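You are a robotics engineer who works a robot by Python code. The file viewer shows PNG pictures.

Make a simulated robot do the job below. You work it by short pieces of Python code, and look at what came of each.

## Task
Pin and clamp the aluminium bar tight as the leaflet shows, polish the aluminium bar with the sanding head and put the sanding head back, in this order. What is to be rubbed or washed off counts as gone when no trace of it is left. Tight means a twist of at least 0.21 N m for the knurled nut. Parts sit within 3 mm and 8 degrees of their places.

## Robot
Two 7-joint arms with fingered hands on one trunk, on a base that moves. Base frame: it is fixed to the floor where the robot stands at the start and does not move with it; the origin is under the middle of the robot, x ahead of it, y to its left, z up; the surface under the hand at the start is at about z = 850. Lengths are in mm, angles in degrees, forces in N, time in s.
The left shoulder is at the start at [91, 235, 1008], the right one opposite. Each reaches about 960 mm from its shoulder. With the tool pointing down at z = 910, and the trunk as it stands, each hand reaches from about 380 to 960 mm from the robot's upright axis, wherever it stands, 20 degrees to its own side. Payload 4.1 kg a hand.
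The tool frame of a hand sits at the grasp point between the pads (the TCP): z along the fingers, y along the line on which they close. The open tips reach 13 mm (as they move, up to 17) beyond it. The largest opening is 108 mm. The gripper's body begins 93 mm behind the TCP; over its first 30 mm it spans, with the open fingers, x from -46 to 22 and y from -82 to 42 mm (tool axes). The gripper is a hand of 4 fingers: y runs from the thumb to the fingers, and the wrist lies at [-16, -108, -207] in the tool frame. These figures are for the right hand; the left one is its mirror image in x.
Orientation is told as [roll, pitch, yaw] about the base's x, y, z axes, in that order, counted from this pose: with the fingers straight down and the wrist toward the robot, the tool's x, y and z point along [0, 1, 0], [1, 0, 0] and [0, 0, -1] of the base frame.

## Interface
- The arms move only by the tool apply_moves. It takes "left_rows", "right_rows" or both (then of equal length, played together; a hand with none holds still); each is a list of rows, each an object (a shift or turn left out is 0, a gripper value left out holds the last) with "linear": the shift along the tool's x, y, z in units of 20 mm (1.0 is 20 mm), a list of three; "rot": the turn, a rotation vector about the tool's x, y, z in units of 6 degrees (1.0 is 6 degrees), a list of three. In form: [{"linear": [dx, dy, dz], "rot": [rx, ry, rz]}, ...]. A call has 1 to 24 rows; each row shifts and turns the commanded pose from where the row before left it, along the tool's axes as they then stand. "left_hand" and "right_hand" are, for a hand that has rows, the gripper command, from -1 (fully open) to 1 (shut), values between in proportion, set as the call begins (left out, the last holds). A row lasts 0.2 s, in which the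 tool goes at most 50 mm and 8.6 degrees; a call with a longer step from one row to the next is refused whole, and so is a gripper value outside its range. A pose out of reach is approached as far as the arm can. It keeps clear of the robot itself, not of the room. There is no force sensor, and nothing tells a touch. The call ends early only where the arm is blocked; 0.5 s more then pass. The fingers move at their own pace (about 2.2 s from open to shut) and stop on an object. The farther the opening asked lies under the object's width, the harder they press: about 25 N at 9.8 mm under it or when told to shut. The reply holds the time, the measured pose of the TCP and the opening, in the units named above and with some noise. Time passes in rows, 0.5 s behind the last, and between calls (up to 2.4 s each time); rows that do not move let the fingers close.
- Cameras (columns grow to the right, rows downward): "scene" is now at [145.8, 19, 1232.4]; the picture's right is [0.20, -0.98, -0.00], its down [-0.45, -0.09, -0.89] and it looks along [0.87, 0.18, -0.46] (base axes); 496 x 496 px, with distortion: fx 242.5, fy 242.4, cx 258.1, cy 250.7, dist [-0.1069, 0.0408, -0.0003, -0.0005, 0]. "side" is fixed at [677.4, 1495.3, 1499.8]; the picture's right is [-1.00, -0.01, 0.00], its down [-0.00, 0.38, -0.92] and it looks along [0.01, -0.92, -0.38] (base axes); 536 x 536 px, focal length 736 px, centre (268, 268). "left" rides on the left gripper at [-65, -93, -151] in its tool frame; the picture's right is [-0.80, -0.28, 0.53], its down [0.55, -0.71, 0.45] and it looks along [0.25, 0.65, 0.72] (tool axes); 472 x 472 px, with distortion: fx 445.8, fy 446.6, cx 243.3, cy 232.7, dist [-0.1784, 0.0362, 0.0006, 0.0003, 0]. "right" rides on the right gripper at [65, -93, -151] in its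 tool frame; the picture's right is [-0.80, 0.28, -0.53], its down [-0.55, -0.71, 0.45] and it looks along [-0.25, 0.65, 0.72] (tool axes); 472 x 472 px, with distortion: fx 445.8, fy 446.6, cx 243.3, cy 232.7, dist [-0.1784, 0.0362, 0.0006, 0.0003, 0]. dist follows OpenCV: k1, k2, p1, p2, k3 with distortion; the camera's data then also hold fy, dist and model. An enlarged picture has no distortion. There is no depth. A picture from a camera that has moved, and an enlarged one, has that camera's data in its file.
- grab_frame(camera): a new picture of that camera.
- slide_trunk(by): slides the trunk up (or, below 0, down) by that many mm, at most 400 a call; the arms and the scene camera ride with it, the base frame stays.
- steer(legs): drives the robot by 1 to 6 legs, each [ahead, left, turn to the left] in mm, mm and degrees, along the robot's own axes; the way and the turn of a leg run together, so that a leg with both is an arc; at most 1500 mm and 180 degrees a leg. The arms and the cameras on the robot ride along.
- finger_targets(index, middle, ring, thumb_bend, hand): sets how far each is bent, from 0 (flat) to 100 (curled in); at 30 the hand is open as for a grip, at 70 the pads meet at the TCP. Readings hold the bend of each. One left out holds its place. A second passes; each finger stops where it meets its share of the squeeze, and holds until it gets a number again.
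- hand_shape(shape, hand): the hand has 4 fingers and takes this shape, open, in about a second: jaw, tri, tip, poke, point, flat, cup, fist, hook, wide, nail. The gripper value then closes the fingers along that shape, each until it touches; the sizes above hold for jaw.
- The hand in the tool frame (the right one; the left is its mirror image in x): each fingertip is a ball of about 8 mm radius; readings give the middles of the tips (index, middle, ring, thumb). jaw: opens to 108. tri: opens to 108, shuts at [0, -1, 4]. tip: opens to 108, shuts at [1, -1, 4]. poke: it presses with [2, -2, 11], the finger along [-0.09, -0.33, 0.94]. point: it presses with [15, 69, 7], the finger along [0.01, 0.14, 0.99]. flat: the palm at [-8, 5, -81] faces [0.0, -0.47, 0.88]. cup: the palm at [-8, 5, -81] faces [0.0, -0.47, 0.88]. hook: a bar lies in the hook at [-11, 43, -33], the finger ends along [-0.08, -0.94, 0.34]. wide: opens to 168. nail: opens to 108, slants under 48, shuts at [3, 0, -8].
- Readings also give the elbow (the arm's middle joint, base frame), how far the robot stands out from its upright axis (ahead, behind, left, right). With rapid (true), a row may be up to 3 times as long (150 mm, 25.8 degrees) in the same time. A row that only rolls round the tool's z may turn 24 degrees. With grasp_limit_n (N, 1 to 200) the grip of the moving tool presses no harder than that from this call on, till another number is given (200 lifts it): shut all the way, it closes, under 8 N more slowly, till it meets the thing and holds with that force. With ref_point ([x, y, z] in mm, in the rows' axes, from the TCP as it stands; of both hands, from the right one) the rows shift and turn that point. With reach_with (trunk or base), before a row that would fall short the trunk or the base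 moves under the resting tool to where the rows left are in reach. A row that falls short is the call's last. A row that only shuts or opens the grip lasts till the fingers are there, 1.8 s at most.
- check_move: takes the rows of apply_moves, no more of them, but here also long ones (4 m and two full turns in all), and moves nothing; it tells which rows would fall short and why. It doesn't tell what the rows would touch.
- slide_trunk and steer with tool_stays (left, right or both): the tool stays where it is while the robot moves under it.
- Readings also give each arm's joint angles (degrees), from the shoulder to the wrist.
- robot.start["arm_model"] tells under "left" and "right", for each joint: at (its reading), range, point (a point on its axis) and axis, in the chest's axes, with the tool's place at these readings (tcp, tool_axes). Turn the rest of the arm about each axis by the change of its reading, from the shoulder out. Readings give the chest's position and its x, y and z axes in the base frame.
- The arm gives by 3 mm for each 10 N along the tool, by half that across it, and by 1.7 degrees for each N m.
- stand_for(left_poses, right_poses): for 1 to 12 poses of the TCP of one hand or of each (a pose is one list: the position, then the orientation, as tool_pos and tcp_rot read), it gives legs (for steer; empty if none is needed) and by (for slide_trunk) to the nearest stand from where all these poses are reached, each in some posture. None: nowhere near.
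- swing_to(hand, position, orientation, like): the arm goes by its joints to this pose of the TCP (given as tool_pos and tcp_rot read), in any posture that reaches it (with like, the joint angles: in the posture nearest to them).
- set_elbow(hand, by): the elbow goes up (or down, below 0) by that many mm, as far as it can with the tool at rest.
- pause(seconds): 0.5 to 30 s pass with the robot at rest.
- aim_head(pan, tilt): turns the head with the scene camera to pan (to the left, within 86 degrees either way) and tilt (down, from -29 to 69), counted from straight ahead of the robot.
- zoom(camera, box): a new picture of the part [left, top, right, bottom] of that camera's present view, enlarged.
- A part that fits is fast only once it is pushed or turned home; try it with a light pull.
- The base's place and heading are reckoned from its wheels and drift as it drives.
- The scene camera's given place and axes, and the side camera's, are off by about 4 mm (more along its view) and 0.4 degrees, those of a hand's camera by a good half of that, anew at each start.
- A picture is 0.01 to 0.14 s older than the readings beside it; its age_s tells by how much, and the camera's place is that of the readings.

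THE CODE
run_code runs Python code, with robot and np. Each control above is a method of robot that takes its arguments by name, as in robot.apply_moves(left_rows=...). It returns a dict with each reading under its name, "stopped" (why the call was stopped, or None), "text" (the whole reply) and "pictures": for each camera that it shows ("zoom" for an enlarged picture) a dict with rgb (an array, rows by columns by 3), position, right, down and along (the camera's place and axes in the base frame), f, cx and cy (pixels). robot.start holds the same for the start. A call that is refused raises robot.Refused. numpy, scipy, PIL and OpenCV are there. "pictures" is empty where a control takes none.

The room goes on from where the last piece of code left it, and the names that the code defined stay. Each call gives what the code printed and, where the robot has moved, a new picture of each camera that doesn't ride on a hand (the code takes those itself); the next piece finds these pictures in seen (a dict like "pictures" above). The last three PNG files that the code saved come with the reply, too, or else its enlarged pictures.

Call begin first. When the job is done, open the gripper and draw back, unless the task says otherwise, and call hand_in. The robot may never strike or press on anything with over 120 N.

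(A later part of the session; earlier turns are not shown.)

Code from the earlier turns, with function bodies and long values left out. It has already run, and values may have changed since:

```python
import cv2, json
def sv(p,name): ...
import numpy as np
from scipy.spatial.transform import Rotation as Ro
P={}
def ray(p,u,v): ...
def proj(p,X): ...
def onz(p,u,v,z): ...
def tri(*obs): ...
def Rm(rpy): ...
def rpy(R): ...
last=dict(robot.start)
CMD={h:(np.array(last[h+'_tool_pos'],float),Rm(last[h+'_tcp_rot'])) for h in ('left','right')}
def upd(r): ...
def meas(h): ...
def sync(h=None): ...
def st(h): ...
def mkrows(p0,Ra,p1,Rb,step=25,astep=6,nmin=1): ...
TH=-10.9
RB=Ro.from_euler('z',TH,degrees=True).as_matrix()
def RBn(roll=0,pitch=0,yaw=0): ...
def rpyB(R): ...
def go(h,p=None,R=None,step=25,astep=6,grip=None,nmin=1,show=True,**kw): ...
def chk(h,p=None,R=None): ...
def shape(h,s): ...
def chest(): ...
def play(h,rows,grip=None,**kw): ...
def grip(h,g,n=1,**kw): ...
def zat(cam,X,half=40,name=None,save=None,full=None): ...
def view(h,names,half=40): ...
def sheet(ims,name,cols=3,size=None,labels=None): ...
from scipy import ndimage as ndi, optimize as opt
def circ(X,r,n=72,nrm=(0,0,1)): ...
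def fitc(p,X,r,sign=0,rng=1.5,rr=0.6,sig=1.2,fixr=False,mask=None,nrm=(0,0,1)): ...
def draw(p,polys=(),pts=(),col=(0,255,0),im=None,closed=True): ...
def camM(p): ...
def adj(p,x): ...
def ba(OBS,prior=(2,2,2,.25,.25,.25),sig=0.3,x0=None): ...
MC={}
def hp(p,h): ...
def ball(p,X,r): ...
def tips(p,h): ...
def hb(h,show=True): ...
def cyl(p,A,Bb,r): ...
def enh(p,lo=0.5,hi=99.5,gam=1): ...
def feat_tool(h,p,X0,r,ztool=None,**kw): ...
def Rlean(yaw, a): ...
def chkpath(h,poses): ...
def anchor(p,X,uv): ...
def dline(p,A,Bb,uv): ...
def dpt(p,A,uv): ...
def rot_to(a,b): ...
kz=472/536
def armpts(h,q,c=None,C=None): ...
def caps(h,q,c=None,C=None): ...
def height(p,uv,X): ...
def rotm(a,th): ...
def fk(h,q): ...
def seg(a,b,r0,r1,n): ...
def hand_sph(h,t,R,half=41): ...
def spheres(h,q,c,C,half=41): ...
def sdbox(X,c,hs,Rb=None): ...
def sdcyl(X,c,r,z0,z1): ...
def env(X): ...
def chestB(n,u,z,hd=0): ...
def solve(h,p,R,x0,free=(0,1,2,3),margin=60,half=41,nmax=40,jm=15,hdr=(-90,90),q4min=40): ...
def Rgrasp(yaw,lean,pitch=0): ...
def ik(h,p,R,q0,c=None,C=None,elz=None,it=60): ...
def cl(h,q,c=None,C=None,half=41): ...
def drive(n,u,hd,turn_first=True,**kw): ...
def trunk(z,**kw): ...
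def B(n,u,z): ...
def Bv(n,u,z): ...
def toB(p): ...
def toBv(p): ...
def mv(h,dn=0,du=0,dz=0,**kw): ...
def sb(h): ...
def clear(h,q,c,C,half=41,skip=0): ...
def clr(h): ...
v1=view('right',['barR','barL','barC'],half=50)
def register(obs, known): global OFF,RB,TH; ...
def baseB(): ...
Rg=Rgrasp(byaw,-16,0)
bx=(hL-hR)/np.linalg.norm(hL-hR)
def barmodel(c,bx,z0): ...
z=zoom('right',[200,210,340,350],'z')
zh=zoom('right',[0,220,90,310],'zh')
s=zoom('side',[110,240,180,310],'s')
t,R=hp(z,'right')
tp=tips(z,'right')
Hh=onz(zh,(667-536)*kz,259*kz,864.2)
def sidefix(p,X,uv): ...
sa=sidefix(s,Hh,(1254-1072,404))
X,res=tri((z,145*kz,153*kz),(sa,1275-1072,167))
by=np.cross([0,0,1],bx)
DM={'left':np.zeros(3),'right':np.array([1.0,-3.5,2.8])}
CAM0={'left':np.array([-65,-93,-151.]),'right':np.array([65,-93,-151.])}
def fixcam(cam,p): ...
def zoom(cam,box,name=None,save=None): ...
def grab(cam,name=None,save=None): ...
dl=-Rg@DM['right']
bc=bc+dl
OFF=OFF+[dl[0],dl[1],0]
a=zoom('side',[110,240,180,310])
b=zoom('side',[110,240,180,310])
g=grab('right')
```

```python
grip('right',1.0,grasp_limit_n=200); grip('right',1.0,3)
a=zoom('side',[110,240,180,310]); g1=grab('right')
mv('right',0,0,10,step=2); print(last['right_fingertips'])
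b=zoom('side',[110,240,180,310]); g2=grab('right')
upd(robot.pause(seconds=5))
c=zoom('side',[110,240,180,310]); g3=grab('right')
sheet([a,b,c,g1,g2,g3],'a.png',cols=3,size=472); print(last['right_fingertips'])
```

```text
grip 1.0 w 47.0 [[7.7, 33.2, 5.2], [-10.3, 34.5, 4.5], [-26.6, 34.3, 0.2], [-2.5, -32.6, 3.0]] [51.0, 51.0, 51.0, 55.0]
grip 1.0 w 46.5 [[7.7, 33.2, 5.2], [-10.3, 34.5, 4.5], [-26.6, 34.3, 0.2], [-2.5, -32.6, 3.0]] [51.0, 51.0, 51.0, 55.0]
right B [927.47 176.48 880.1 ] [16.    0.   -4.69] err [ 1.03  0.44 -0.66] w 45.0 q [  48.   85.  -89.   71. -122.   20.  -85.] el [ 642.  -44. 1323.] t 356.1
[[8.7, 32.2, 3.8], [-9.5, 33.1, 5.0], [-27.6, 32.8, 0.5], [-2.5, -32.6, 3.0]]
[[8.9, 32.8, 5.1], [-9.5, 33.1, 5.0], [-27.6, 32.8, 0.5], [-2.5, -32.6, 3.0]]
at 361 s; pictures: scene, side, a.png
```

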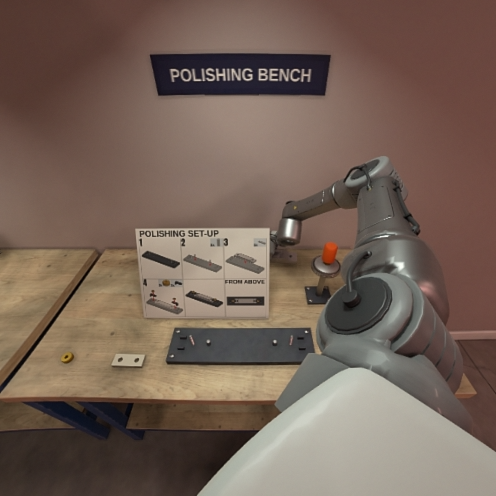

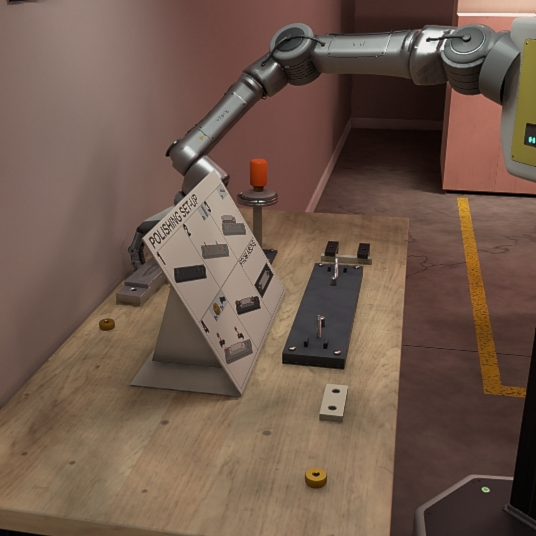

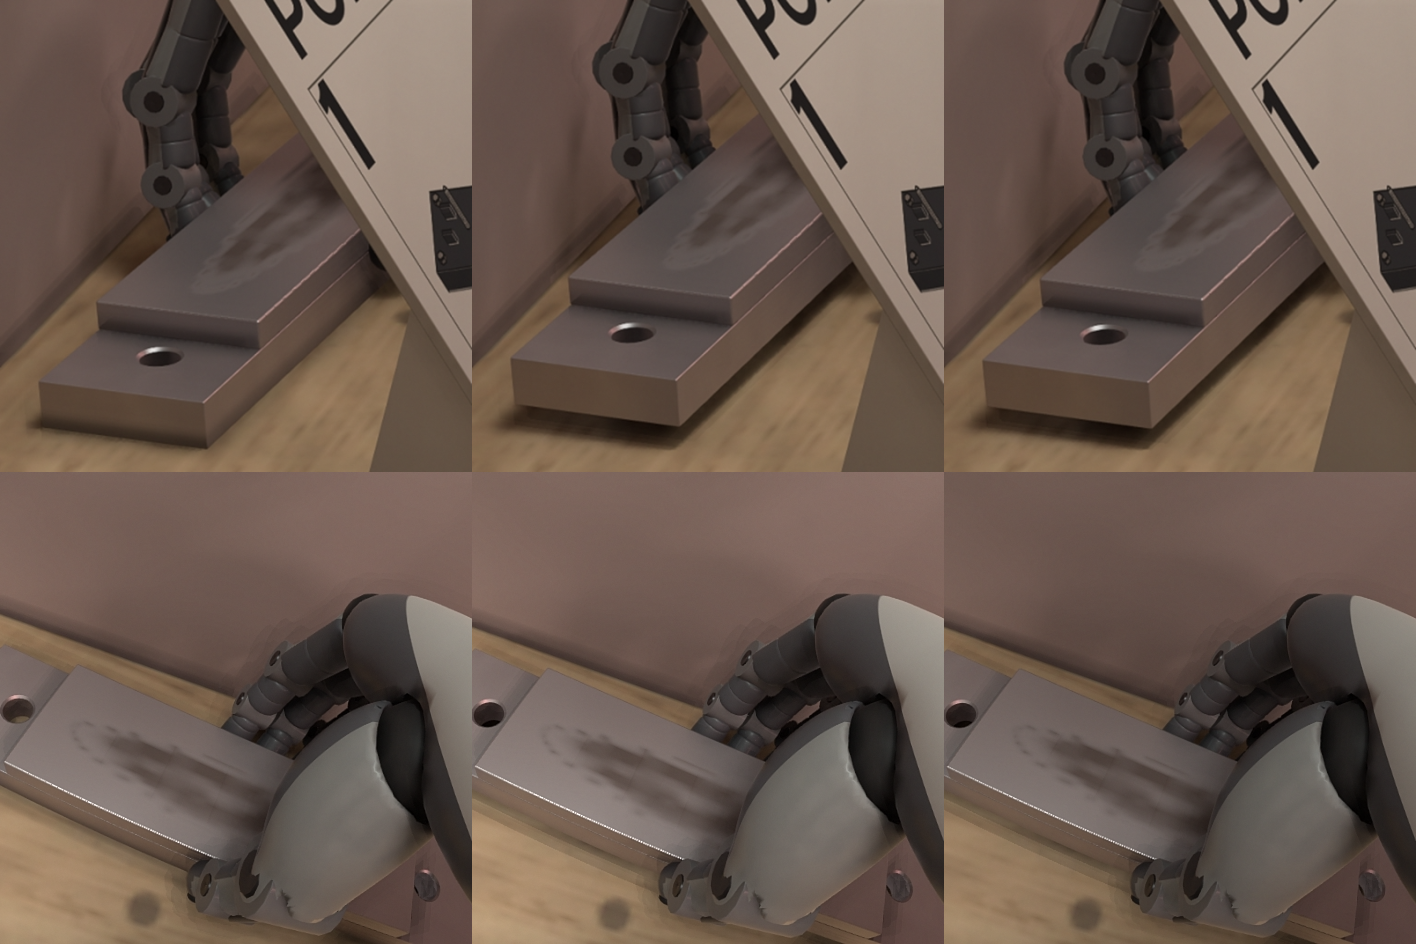

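```python
def shift(a,b,box):
    x0,y0,x1,y1=box; A=cv2.cvtColor(np.asarray(a['rgb']).astype(np.uint8),cv2.COLOR_RGB2GRAY).astype(np.float32); Bm=cv2.cvtColor(np.asarray(b['rgb']).astype(np.uint8),cv2.COLOR_RGB2GRAY).astype(np.float32)
    r=cv2.matchTemplate(Bm,A[y0:y1,x0:x1],cv2.TM_CCOEFF_NORMED); j,i=np.unravel_index(r.argmax(),r.shape)
    def sub(m,c_,p): return 0.5*(m-p)/(m-2*c_+p)
    try: return np.array([i+sub(r[j,i-1],r[j,i],r[j,i+1])-x0,j+sub(r[j-1,i],r[j,i],r[j+1,i])-y0]),r.max()
    except IndexError: return np.array([i-x0,j-y0]),r.max()
print(shift(b,c,(140,350,230,410)))
prev=c
for i in range(2):
    upd(robot.pause(seconds=5)); d=zoom('side',[110,240,180,310]); print(shift(prev,d,(140,350,230,410)),shift(prev,d,(150,140,220,200))); prev=d
sv(d,'a.png')
```

```text
(array([0.08, 2.08]), np.float32(0.9963006))
(array([0.32, 0.13]), np.float32(0.9972789)) (array([0.05, 0.04]), np.float32(0.99674153))
(array([-0.23, -2.14]), np.float32(0.9948472)) (array([-0.12, -0.08]), np.float32(0.9959235))
at 371 s; pictures: scene, side, a.png
```

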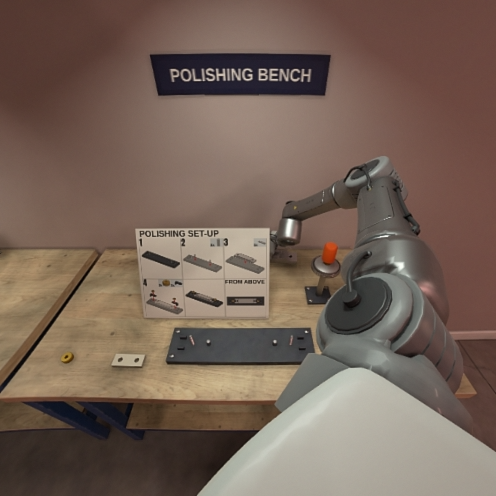

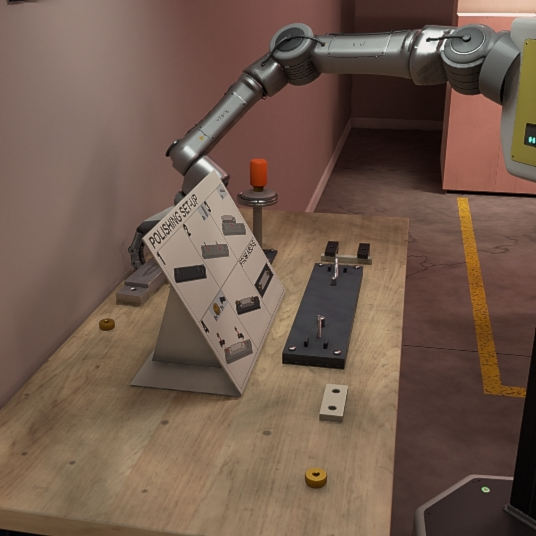

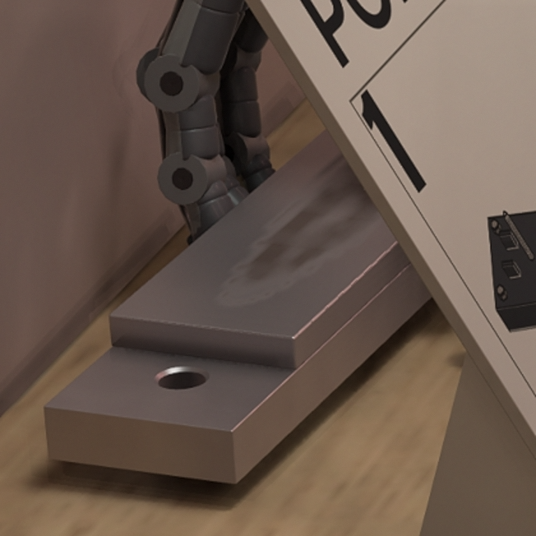

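```python
pg2=CMD['right'][0]-[0,0,10]
for dn,du,dz in ((0,-8,28),(0,-27,55),(-2,-34,90),(-12,-30,130),(-25,-30,220),(-50,-30,320)):
    r=go('right',pg2+Bv(dn,du,dz),step=8); d=clr('right')
    if r.get('bad') or last['right_gripper_width']<38: break
g=grab('right'); sheet([g3,g,zat('side',meas('right')[0],70)],'a.png',cols=3,size=472); print(last['right_fingertips'])
```

```text
right B [927.51 169.83 898.9 ] [16.1   0.   -4.69] err [1.07 1.79 0.14] w 44.7 q [  52.   87.  -94.   73. -120.   19.  -86.] el [ 641.  -47. 1340.] t 372.7
   clear {'leaf': (28, 17), 'gusset': (67, 17), 'wall': (83, 22), 'table': (182, 21), 'sander': (65, 20)}
right B [927.45 150.25 924.6 ] [16.    0.   -4.69] err [ 1.01  1.21 -1.16] w 44.7 q [  54.   92.  -95.   75. -115.   18.  -91.] el [ 633.  -66. 1362.] t 374.3
   clear {'leaf': (16, 17), 'gusset': (99, 17), 'wall': (84, 22), 'table': (207, 21), 'sander': (55, 20)}
right B [926.82 142.94 960.2 ] [16.    0.   -4.69] err [ 2.37  0.9  -0.56] w 44.7 q [  56.   96.  -96.   78. -110.   19.  -97.] el [ 626.  -80. 1383.] t 375.8
   clear {'leaf': (21, 17), 'gusset': (129, 9), 'wall': (87, 22), 'table': (243, 21), 'sander': (64, 20)}
right B [ 915.14  147.11 1000.7 ] [16.    0.   -4.69] err [ 0.69  1.07 -0.06] w 44.7 q [  58.  100.  -94.   84. -109.   24.  -99.] el [ 608.  -97. 1406.] t 377.5
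   clear {'leaf': (45, 17), 'gusset': (121, 9), 'wall': (98, 22), 'table': (283, 21), 'sander': (88, 20)}
right B [ 901.79  146.3  1089.7 ] [16.   -0.1  -4.69] err [ 0.35  0.26 -1.06] w 45.0 q [  63.  109.  -88.   90. -101.   32. -108.] el [ 580. -128. 1443.] t 380.4
   clear {'leaf': (66, 10), 'gusset': (137, 9), 'wall': (115, 22), 'table': (372, 21), 'sander': (146, 11)}
right B [ 877.24  147.1  1189.8 ] [16.    0.   -4.69] err [ 0.8   1.06 -0.96] w 44.3 q [  67.  116.  -80.   95.  -95.   45. -115.] el [ 542. -157. 1469.] t 383.5
   clear {'leaf': (86, 9), 'gusset': (203, 9), 'wall': (143, 22), 'table': (434, 40), 'sander': (180, 10)}
[[8.9, 32.8, 5.1], [-9.5, 33.1, 5.0], [-27.0, 32.8, 0.5], [-2.5, -32.6, 3.0]]
at 383 s; pictures: scene, side, a.png
```

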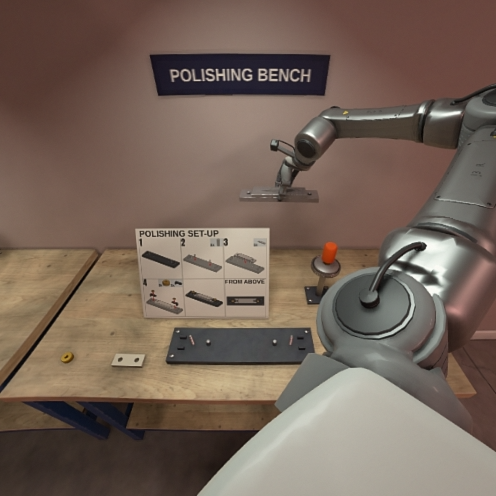

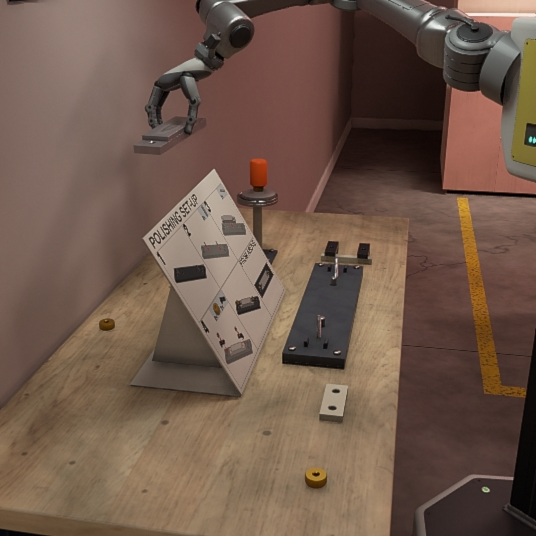

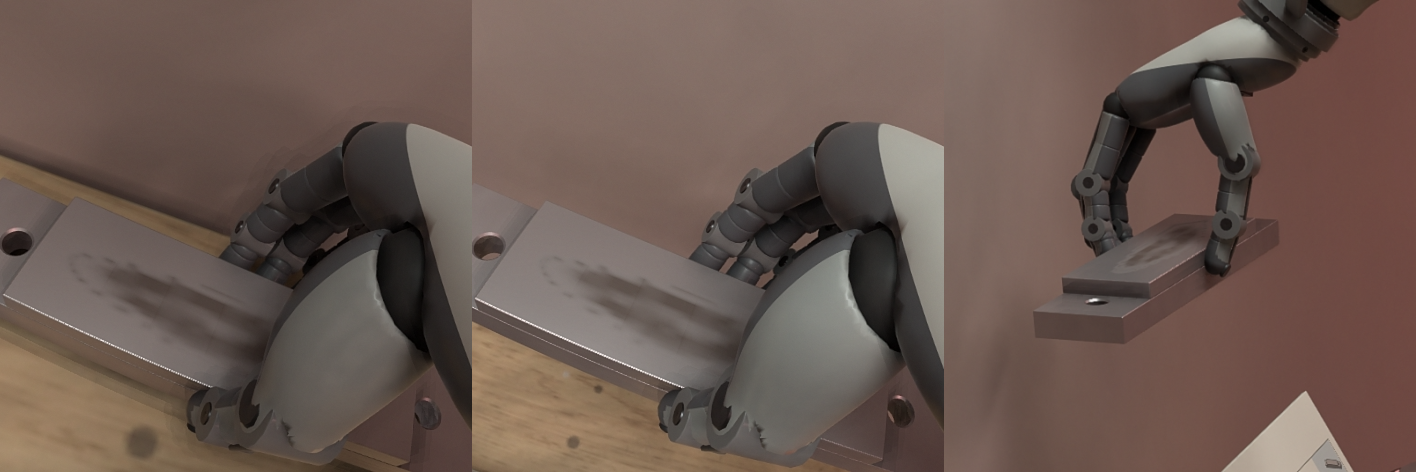

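```python
c,C=chestB(-160,270,1330,50); q=np.array(last['right_joint angles']); Rp=Rgrasp(0,-16,0)
ok=True
for p in (B(668,242,1190),B(580,262,1100),B(533,262,980),B(533,262,890)):
    q,e=ik('right',p,Rp,q,c,C); print(np.round(q),round(e,1),cl('right',q,c,C)); ok&=e<1
if ok:
    b=baseB(); drive(-160,270,b[2]); sb('right')
    go('right',B(570,262,1120),Rp,step=12); 
    go('right',B(533,262,960),Rp,step=12); clr('right')
    g=grab('right','g'); sheet([g,zoom('side',[270,220,400,350]),zat('scene',B(533,262,900),80)],'a.png',cols=3,size=500); print(last['right_fingertips'])
```

```text
[  67.  115.  -82.   94.  -91.   41. -122.] 0.0 {'leaf': (88, 6), 'gusset': (167, 6), 'wall': (343, 22), 'table': (471, 21), 'sander': (211, 6)}
[  62.  115.  -85.  113. -117.   39.  -90.] 0.0 {'leaf': (117, 6), 'gusset': (106, 6), 'wall': (422, 22), 'table': (381, 21), 'sander': (215, 6)}
[  55.  105.  -91.  120. -149.   42.  -57.] 0.0 {'leaf': (98, 6), 'gusset': (106, 1), 'wall': (478, 22), 'table': (261, 21), 'sander': (207, 7)}
[  48.   94.  -94.  114. -164.   43.  -43.] 0.0 {'leaf': (53, 6), 'gusset': (105, 1), 'wall': (487, 22), 'table': (171, 21), 'sander': (202, 8)}
base [-160.3   268.19   50.21] []
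right B [ 671.17  238.44 1189.4 ] [16.2   0.   -4.89] err [0. 0. 0.] w 44.7 q [  67.  116.  -80.   95.  -95.   45. -115.] el [ 337.  -66. 1466.] t 385.8
right B [ 571.8   260.65 1119.1 ] [16.    0.3  -0.19] err [ 1.8  -1.35 -0.9 ] w 44.7 q [  62.  119.  -81.  116. -113.   41.  -92.] el [ 325.  -76. 1473.] t 388.5
right B [535.57 259.58 959.3 ] [15.9  -0.1  -0.09] err [ 2.57 -2.42 -0.7 ] w 44.7 q [  50.  104.  -87.  120. -152.   42.  -54.] el [ 390.  -24. 1412.] t 391.8
   clear {'leaf': (87, 6), 'gusset': (105, 1), 'wall': (480, 22), 'table': (241, 21), 'sander': (200, 8)}
[[8.9, 32.8, 5.1], [-9.5, 33.1, 5.0], [-27.0, 32.8, 0.5], [-2.5, -32.6, 3.0]]
at 392 s; pictures: scene, side, a.png
```

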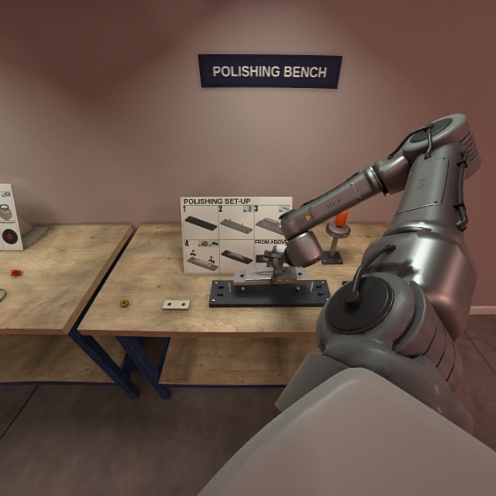

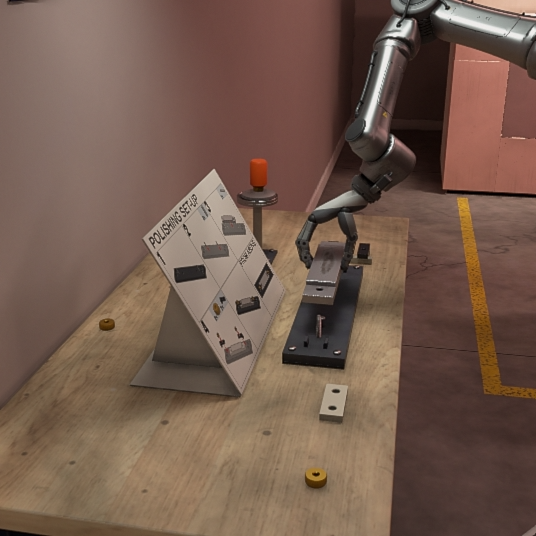

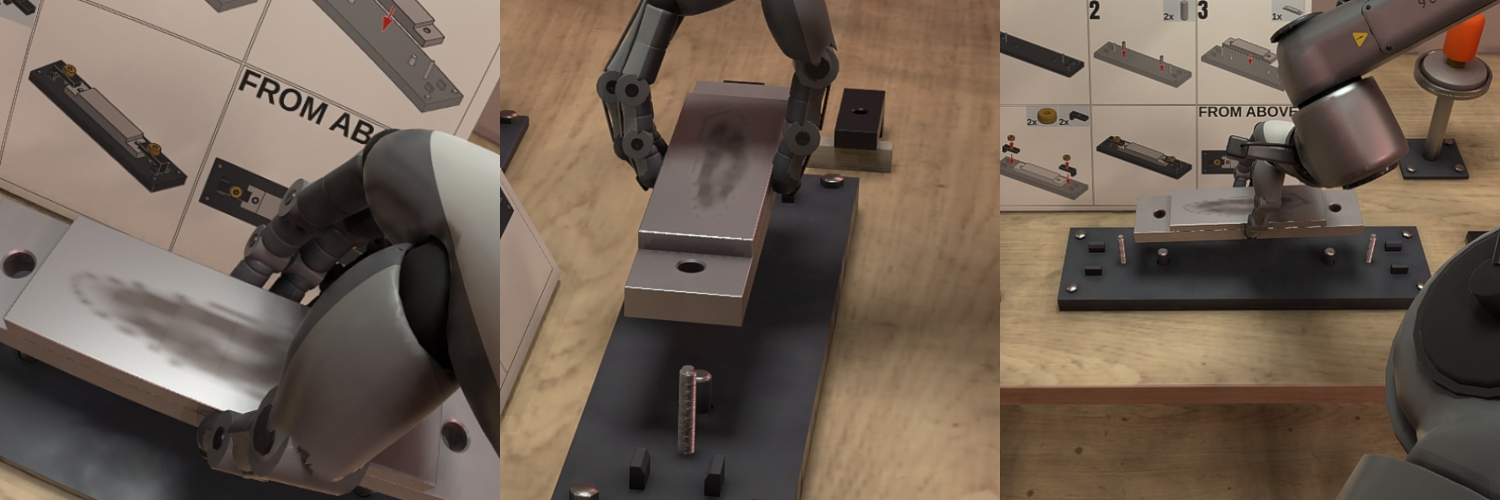

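```python
cL=zoom('scene',[205,258,260,313],'cL'); cR=zoom('scene',[277,258,332,313],'cR'); s=zoom('side',[275,235,375,335],'s'); s2=zoom('side',[278,285,363,370],'s2')
sheet([enh(x,gam=.8) for x in (cL,cR,s,s2)],'a.png',cols=2,size=700)
```

```text
at 392 s; pictures: a.png
```

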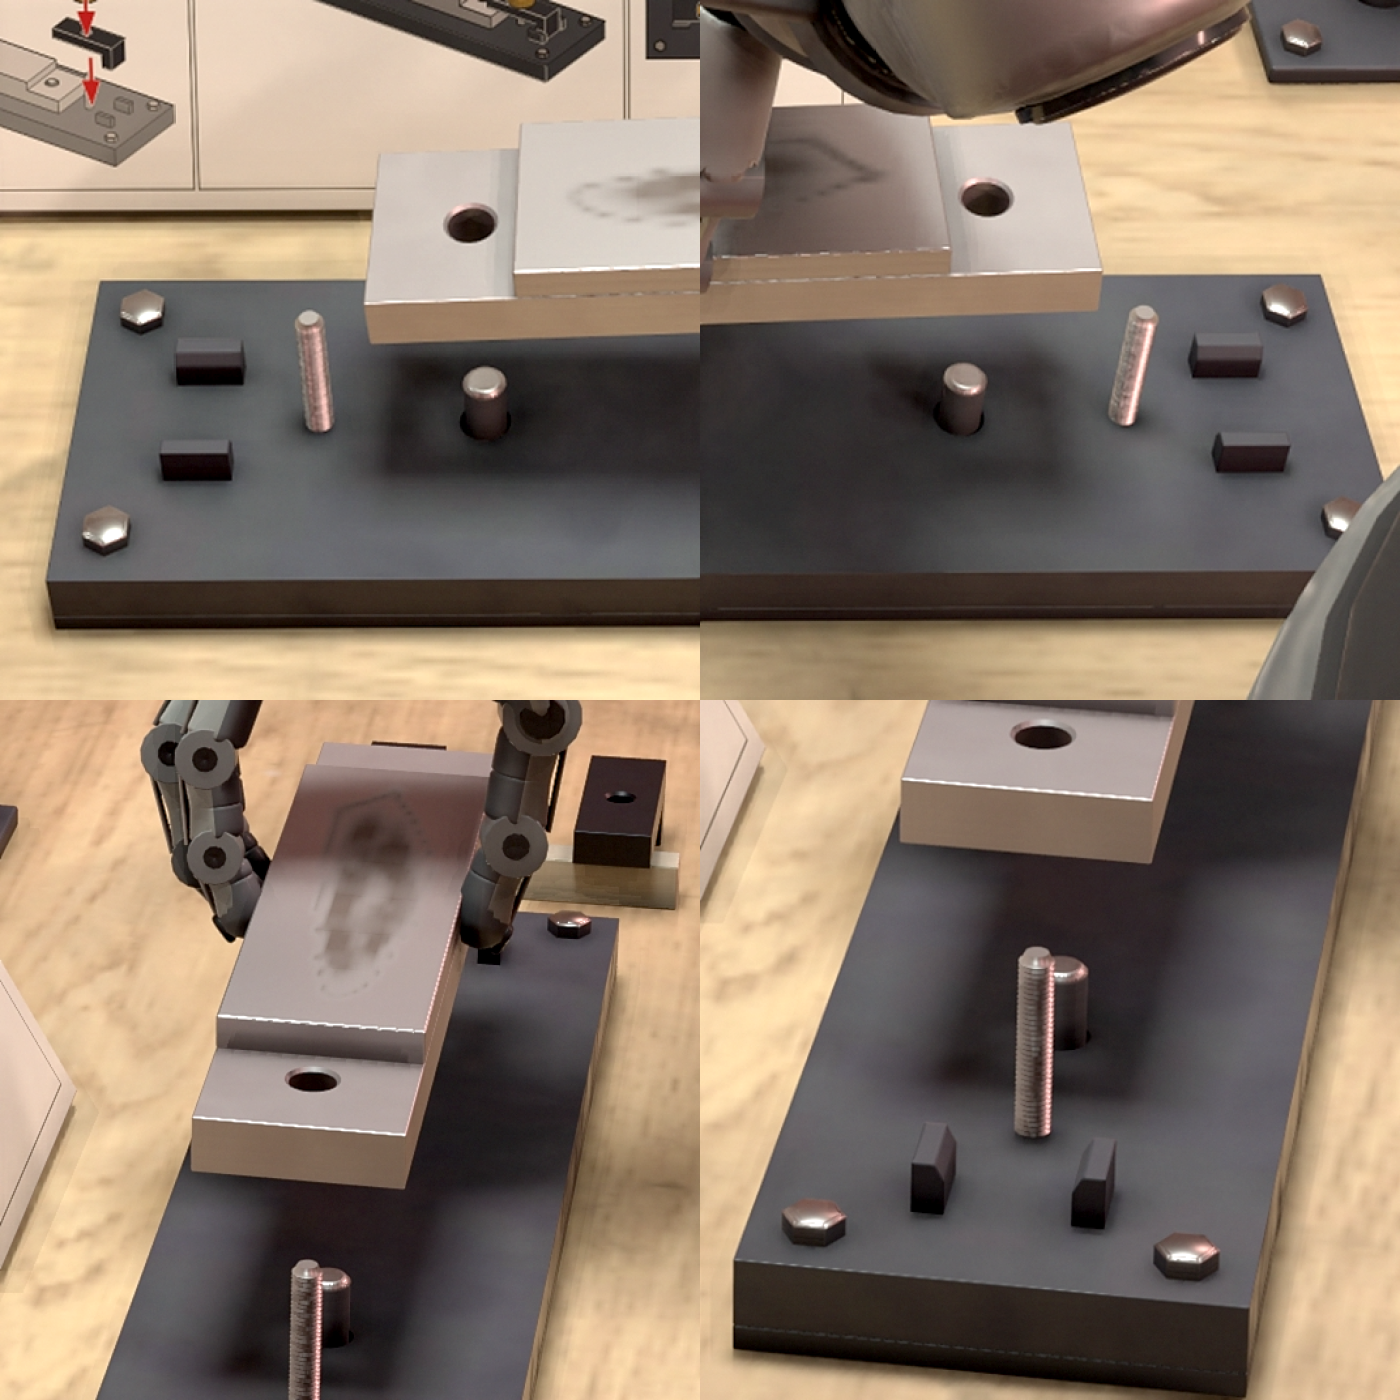

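```python
G=dict(a=98.,b=145.,hs=44.5,hp=19.,pl=214.,pw=55.5,L1=125.,L2=85.,bw=27.5,h1=14.2,h2=23.5)
def plate_pt(nm,G):
    s=1 if nm[-1]=='L' else -1
    return {'pin':(0,s*G['a'],G['hp']),'stud':(0,s*G['b'],G['hs']),'far':(G['pw'],s*G['pl'],0),'near':(-G['pw'],s*G['pl'],0)}[nm[:-1]]
def bar_pt(nm,G):
    s=1 if nm[-1]=='L' else -1; w=G['bw']
    return {'hole':(0,s*G['a'],G['h1']),'sn':(-w,s*G['L1'],G['h1']),'sf':(w,s*G['L1'],G['h1']),'bn':(-w,s*G['L1'],0),'bf':(w,s*G['L1'],0),'un':(-w,s*G['L2'],G['h2']),'uf':(w,s*G['L2'],G['h2'])}[nm[:-1]]
PC=np.array([533,261.3,872.5])
def sidew(p):
    q=dict(p); Q=Ro.from_euler('z',TH+10.9,degrees=True).as_matrix()
    for k in ('right','down','along'): q[k]=Q@np.array(p[k])
    q['position']=Q@np.array(p['position'])+OFF; return q
def adjw(p,x):
    q=dict(p); Q=Ro.from_rotvec(np.radians(x[3:6])).as_matrix(); c=B(*PC)
    for k in ('right','down','along'): q[k]=Q@np.array(p[k])
    q['position']=c+Q@(np.array(p['position'])-c)+x[:3]; return q
def barfit(obs,z0=70,fitG=False):
    cams=sorted({o[0] for o in obs}); gk=list(G) if fitG else []
    def parts(x):
        g=dict(G); g.update({k:G[k]+v for k,v in zip(gk,x[6+6*len(cams):])}); return g
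    def res(x):
        g=parts(x); Rb=Ro.from_rotvec(np.radians(x[3:6])).as_matrix(); r=[]
        for cam,p,kind,nm,uv in obs:
            q=adjw(p,x[6+6*cams.index(cam):][:6])
            X=B(*(PC+(np.array(plate_pt(nm,g)) if kind=='p' else x[:3]+Rb@np.array(bar_pt(nm,g)))))
            r+=list(dpt(q,X,uv)/0.3)
        for i in range(len(cams)): r+=list(x[6+6*i:12+6*i]/np.array([10,10,6,.5,.5,1.]))
        return np.r_[r,x[6+6*len(cams):]/1.0]
    o=opt.least_squares(res,np.r_[0,0,z0,0,0,0,np.zeros(6*len(cams)+len(gk))])
    cov=np.linalg.inv(o.jac.T@o.jac); print('bar',o.x[:6],'sd',np.sqrt(np.diag(cov))[:6],'rms',o.fun[:2*len(obs)].std()*.3)
    for i,c_ in enumerate(cams): print(c_,o.x[6+6*i:12+6*i])
    for ob,r in zip(obs,o.fun[:2*len(obs)].reshape(-1,2)*.3):
        if np.linalg.norm(r)>0.7: print('  big',ob[0],ob[3],r)
    return o.x[:6],parts(o.x),{c_:o.x[6+6*i:12+6*i] for i,c_ in enumerate(cams)}
def O(cam,p,S,d,off=(0,0)):
    W=p['rgb'].shape[1]; p=sidew(p) if cam=='side' else p
    return [(cam,p,k[0],k[2:],(np.array(uv,float)-off)*W/S) for k,uv in d.items()]
obs=O('scene',cL,700,{'p_farL':(100,281),'p_nearL':(47,580),'p_studL':(309,317),'p_pinL':(484,377),'b_snL':(365,303),'b_sfL':(380,155),'b_bnL':(370,343),'b_holeL':(470,222),'b_unL':(513,269),'b_ufL':(520,124)})
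obs+=O('scene',cR,700,{'p_farR':(620,275),'p_studR':(442,312),'p_pinR':(265,374),'b_snR':(402,269),'b_sfR':(372,125),'b_bnR':(399,310),'b_holeR':(287,197),'b_unR':(250,248)})
obs+=O('side',s,700,{'p_nearR':(617,219),'b_ufR':(305,66),'b_ufL':(217,316),'b_unL':(425,331),'b_sfL':(192,418),'b_snL':(407,435),'b_bfL':(191,470),'b_bnL':(405,489),'b_holeL':(312,379),'b_sfR':(324,44),'p_studL':(305,565),'p_pinL':(331,575)})
obs+=O('side',s2,700,{'p_farL':(34,561),'p_nearL':(549,607),'p_studL':(335,253),'p_pinL':(366,265),'b_holeL':(342,34)})
xb,G2,CA=barfit(obs,fitG=True); print({k:round(v,1) for k,v in G2.items()})
```

```text
bar [ 4.18  0.47 65.25 -3.02  0.29 -0.55] sd [0.26 0.23 0.39 0.09 0.27 0.08] rms 0.28838156044865404
scene [ 0.98 -0.71 -1.15 -0.12 -0.07 -0.35]
side [ 2.38 -8.41  1.22 -0.26 -0.3  -0.38]
  big side pinL [-0.74 -0.03]
  big side pinL [-1.05 -0.1 ]
{'a': np.float64(98.0), 'b': np.float64(144.7), 'hs': np.float64(43.9), 'hp': np.float64(18.5), 'pl': np.float64(214.6), 'pw': np.float64(54.6), 'L1': np.float64(125.0), 'L2': np.float64(84.7), 'bw': np.float64(27.7), 'h1': np.float64(15.4), 'h2': np.float64(25.4)}
at 392 s; pictures: none, as the robot has not moved
```

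```python
G.update(G2)
def barcorr(xb,ztar,**kw):
    p0,Rc=CMD['right']; o=B(*(PC+xb[:3])); Q=RB@Ro.from_rotvec(-np.radians(xb[3:6])).as_matrix()@RB.T
    return go('right',B(*(PC+[0,0,ztar]))+Q@(p0-o),Q@Rc,**kw)
barcorr(xb,25,step=5,astep=1)
cL=zoom('scene',[205,262,260,317],'cL'); cR=zoom('scene',[277,262,332,317],'cR'); s=zoom('side',[275,255,375,355],'s'); g=grab('right','g')
sheet([enh(x,gam=.8) for x in (cL,cR,s,g)],'a.png',cols=2,size=700)
```

```text
right B [530.39 257.1  919.5 ] [18.8  -0.1   0.61] err [ 1.67 -3.22 -0.21] w 44.7 q [  44.   99.  -88.  119. -165.   41.  -42.] el [ 399.  -17. 1390.] t 394.1
at 394 s; pictures: scene, side, a.png
```

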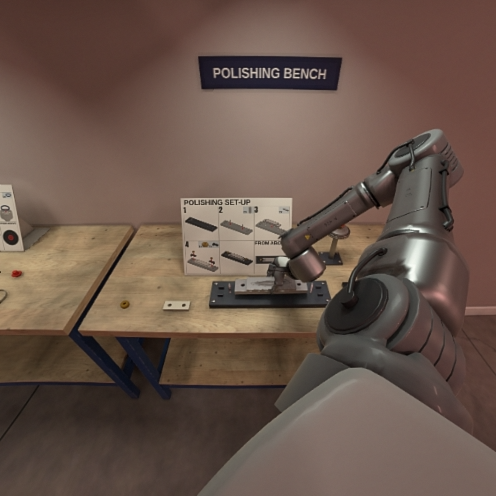

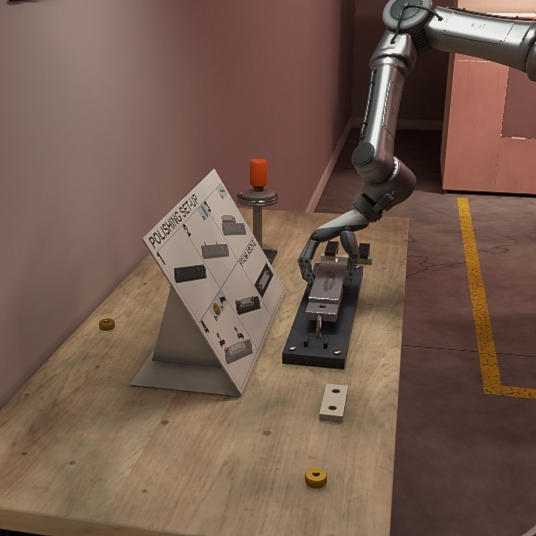

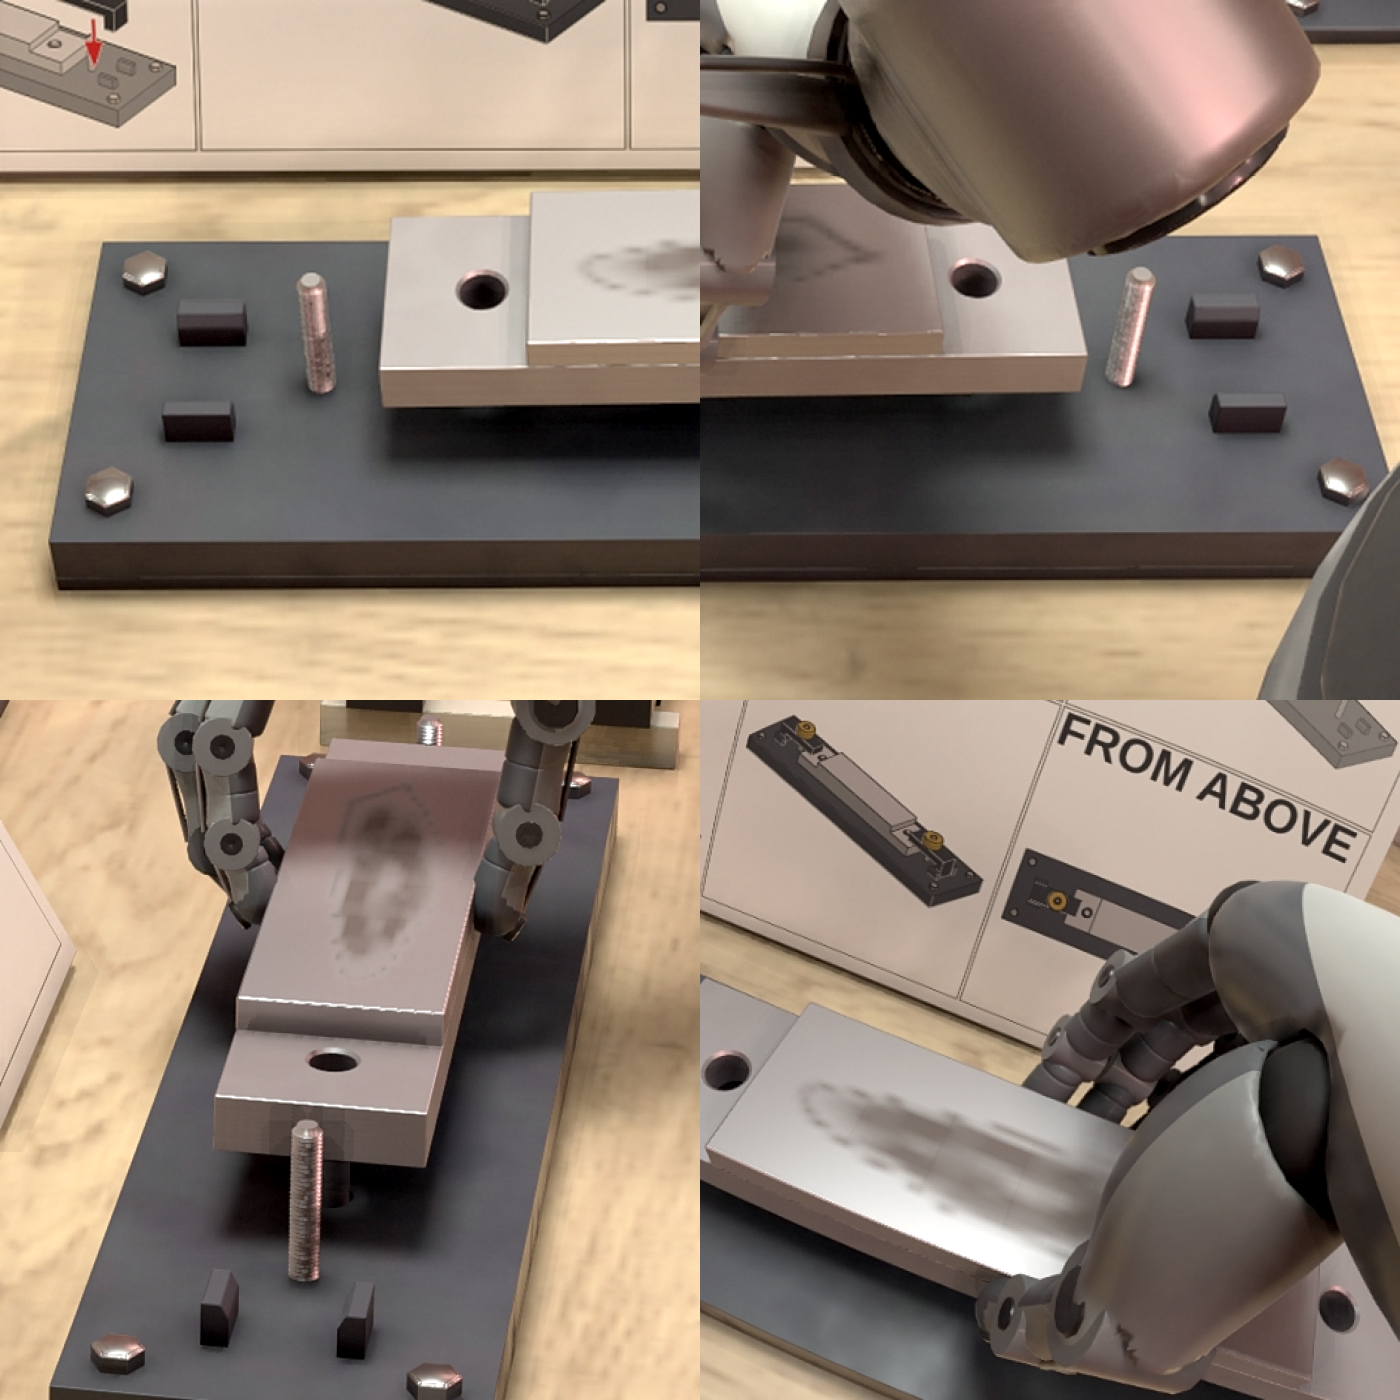

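```python
obs=O('scene',cL,700,{'p_farL':(103,242),'p_nearL':(50,541),'p_studL':(312,279),'b_snL':(380,368),'b_sfL':(391,217),'b_bnL':(384,407),'b_holeL':(482,289),'b_unL':(528,343),'b_ufL':(532,193)})
obs+=O('scene',cR,700,{'p_farR':(616,236),'p_studR':(438,273),'b_snR':(386,354),'b_bnR':(382,391),'b_holeR':(275,277),'b_unR':(242,332)})
obs+=O('side',s,700,{'p_nearR':(617,79),'p_farR':(280,56),'p_farL':(50,685),'p_studR':(431,19),'b_ufR':(316,59),'b_ufL':(237,296),'b_unL':(444,312),'b_sfL':(214,396),'b_snL':(428,413),'b_bfL':(213,448),'b_bnL':(426,467),'b_holeL':(333,359),'b_sfR':(332,39),'p_studL':(306,425)})
xb,G2,CA=barfit(obs,z0=25,fitG=True); print({k:round(v,1) for k,v in G2.items()})
```

```text
bar [-0.63 -0.81 25.94 -0.63  0.1   0.18] sd [0.21 0.23 0.35 0.09 0.28 0.07] rms 0.1997007490881552
scene [ 0.24 -0.67 -0.26 -0.08  0.04 -0.39]
side [ 2.68 -3.96  3.17 -0.12 -0.05 -0.29]
{'a': np.float64(98.1), 'b': np.float64(144.5), 'hs': np.float64(44.0), 'hp': np.float64(18.5), 'pl': np.float64(214.7), 'pw': np.float64(54.6), 'L1': np.float64(124.9), 'L2': np.float64(84.4), 'bw': np.float64(27.9), 'h1': np.float64(15.7), 'h2': np.float64(25.4)}
at 394 s; pictures: none, as the robot has not moved
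```

```python
r=barcorr(xb,21,step=1.5,astep=1)
ims=[]
for dz in (-7,-6):
    r=mv('right',0,0,dz,step=1); print(last['right_fingertips'])
    ims+=[zoom('scene',[205,262,260,317]),zoom('scene',[277,262,332,317]),zoom('side',[275,255,375,355])]
    if r.get('bad'): break
sheet([enh(x,gam=.8) for x in ims],'a.png',cols=3,size=500)
```

```text
right B [531.55 260.63 914.4 ] [19.5  -0.5   0.21] err [ 2.25 -0.27 -0.35] w 44.7 q [  31.   98.  -74.  118. -164.   41.  -44.] el [ 400.  -29. 1377.] t 395.4
right B [531.28 258.63 906.8 ] [19.5  -0.3   0.21] err [ 1.98 -2.28 -0.95] w 44.7 q [  27.   97.  -69.  117. -164.   41.  -45.] el [ 397.  -29. 1366.] t 397.3
[[8.9, 32.8, 5.1], [-9.5, 33.1, 5.0], [-27.1, 33.0, 0.2], [-2.5, -32.6, 3.0]]
right B [531.28 258.63 901.4 ] [19.5  -0.3   0.21] err [ 1.98 -2.28 -0.35] w 44.7 q [  23.   97.  -65.  117. -164.   41.  -46.] el [ 397.  -32. 1358.] t 399.1
[[8.9, 32.8, 5.1], [-9.5, 33.1, 5.0], [-27.1, 33.0, 0.2], [-2.5, -32.6, 3.0]]
at 399 s; pictures: scene, side, a.png
```

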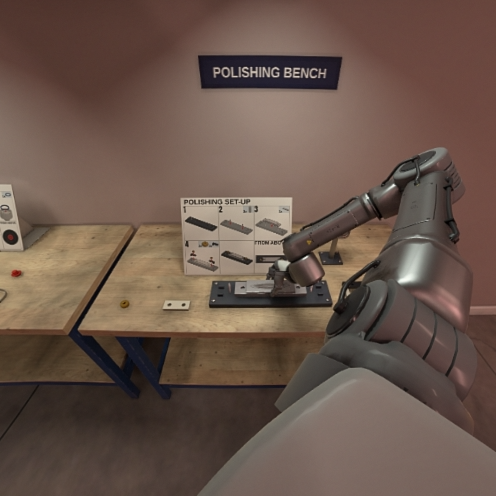

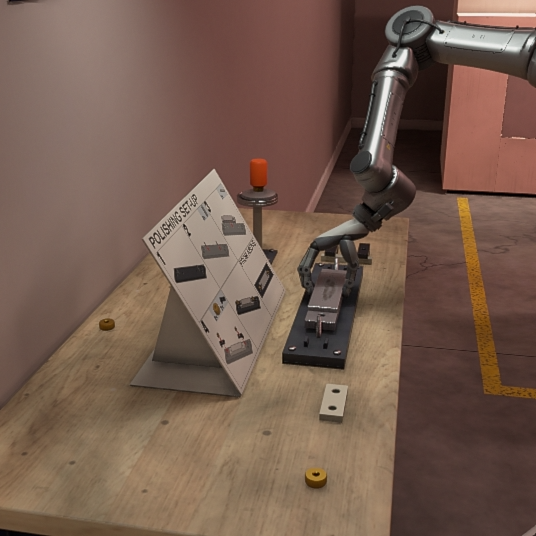

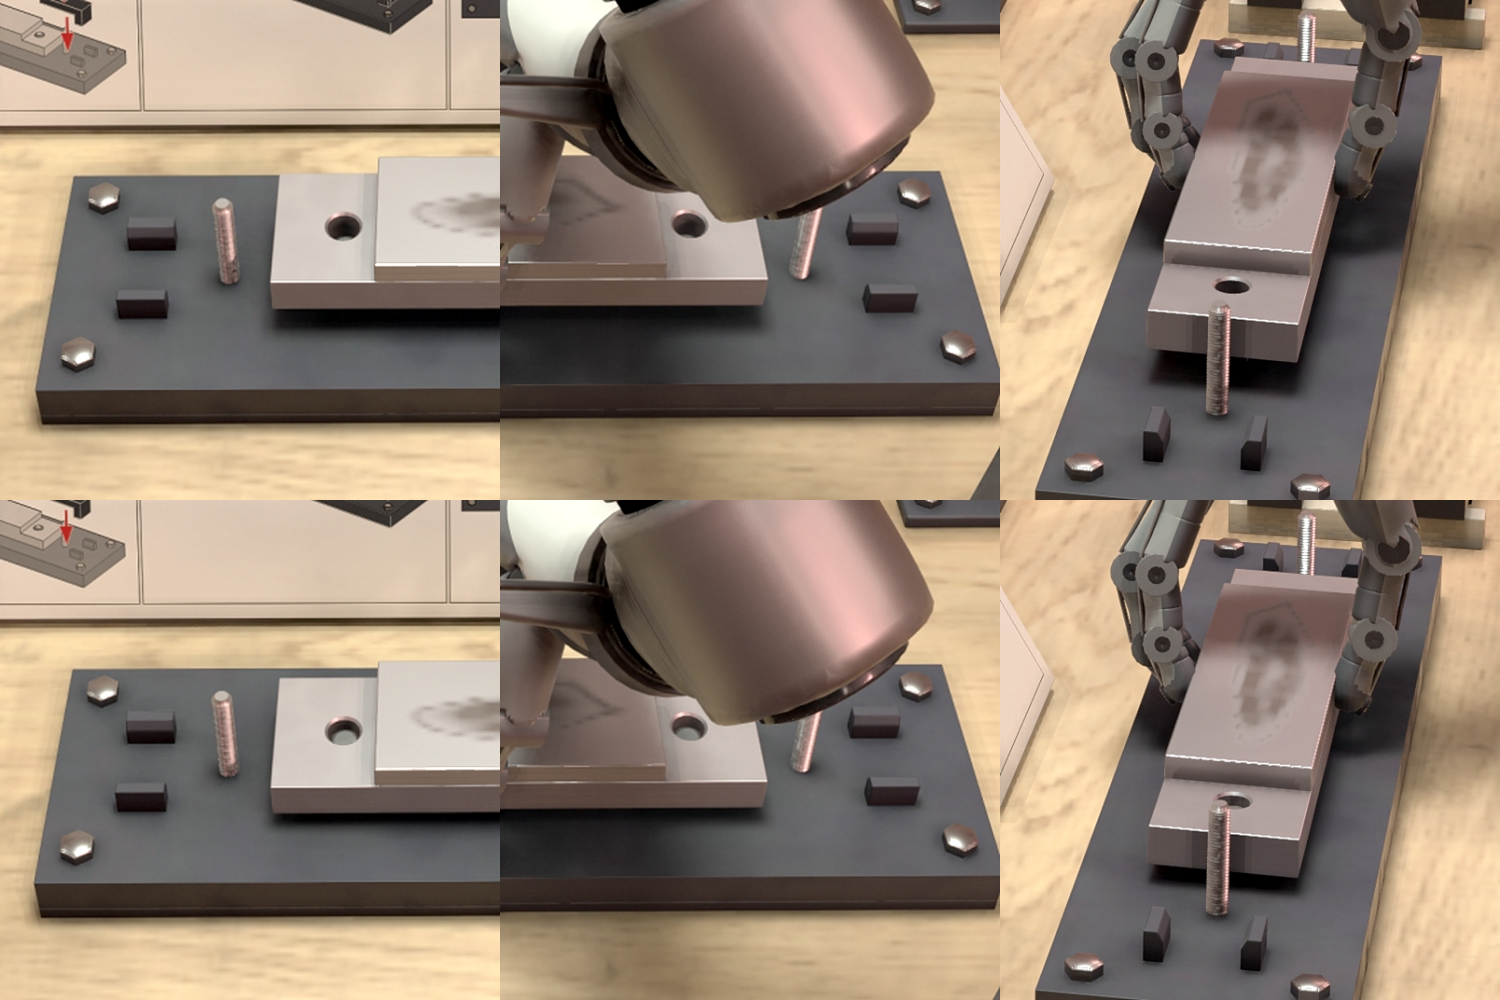

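```python
r=mv('right',0,0,-8.5,step=1.2)
ims=[zoom('scene',[205,262,260,317]),zoom('scene',[277,262,332,317]),zoom('side',[275,255,375,355])]
grip('right',-0.3); grip('right',-0.3,3)
mv('right',0,0,90,step=10)
ims+=[zoom('scene',[205,262,260,317]),zoom('scene',[277,262,332,317]),zoom('side',[275,255,375,355])]
sheet([enh(x,gam=.8) for x in ims],'a.png',cols=3,size=500)
```

```text
right B [531.09 257.15 894.4 ] [19.6  -0.3   0.21] err [ 1.79 -3.76  1.15] w 44.8 q [  19.   95.  -61.  115. -164.   41.  -48.] el [ 395.  -35. 1346.] t 401.4
grip -0.3 w 72.9 [[8.9, 42.6, 4.6], [-9.0, 44.0, 4.2], [-27.7, 43.9, 0.0], [-5.8, -43.0, 2.8]] [44.0, 43.0, 44.0, 43.0]
grip -0.3 w 72.9 [[8.9, 42.6, 4.6], [-9.0, 44.0, 4.2], [-27.7, 43.9, 0.0], [-5.8, -43.0, 2.8]] [44.0, 43.0, 44.0, 43.0]
right B [531.77 259.66 983.  ] [19.5  -0.4   0.11] err [ 2.46 -1.25 -0.25] w 72.9 q [  22.  106.  -58.  122. -152.   39.  -53.] el [ 378.  -45. 1423.] t 406.4
at 406 s; pictures: scene, side, a.png
```

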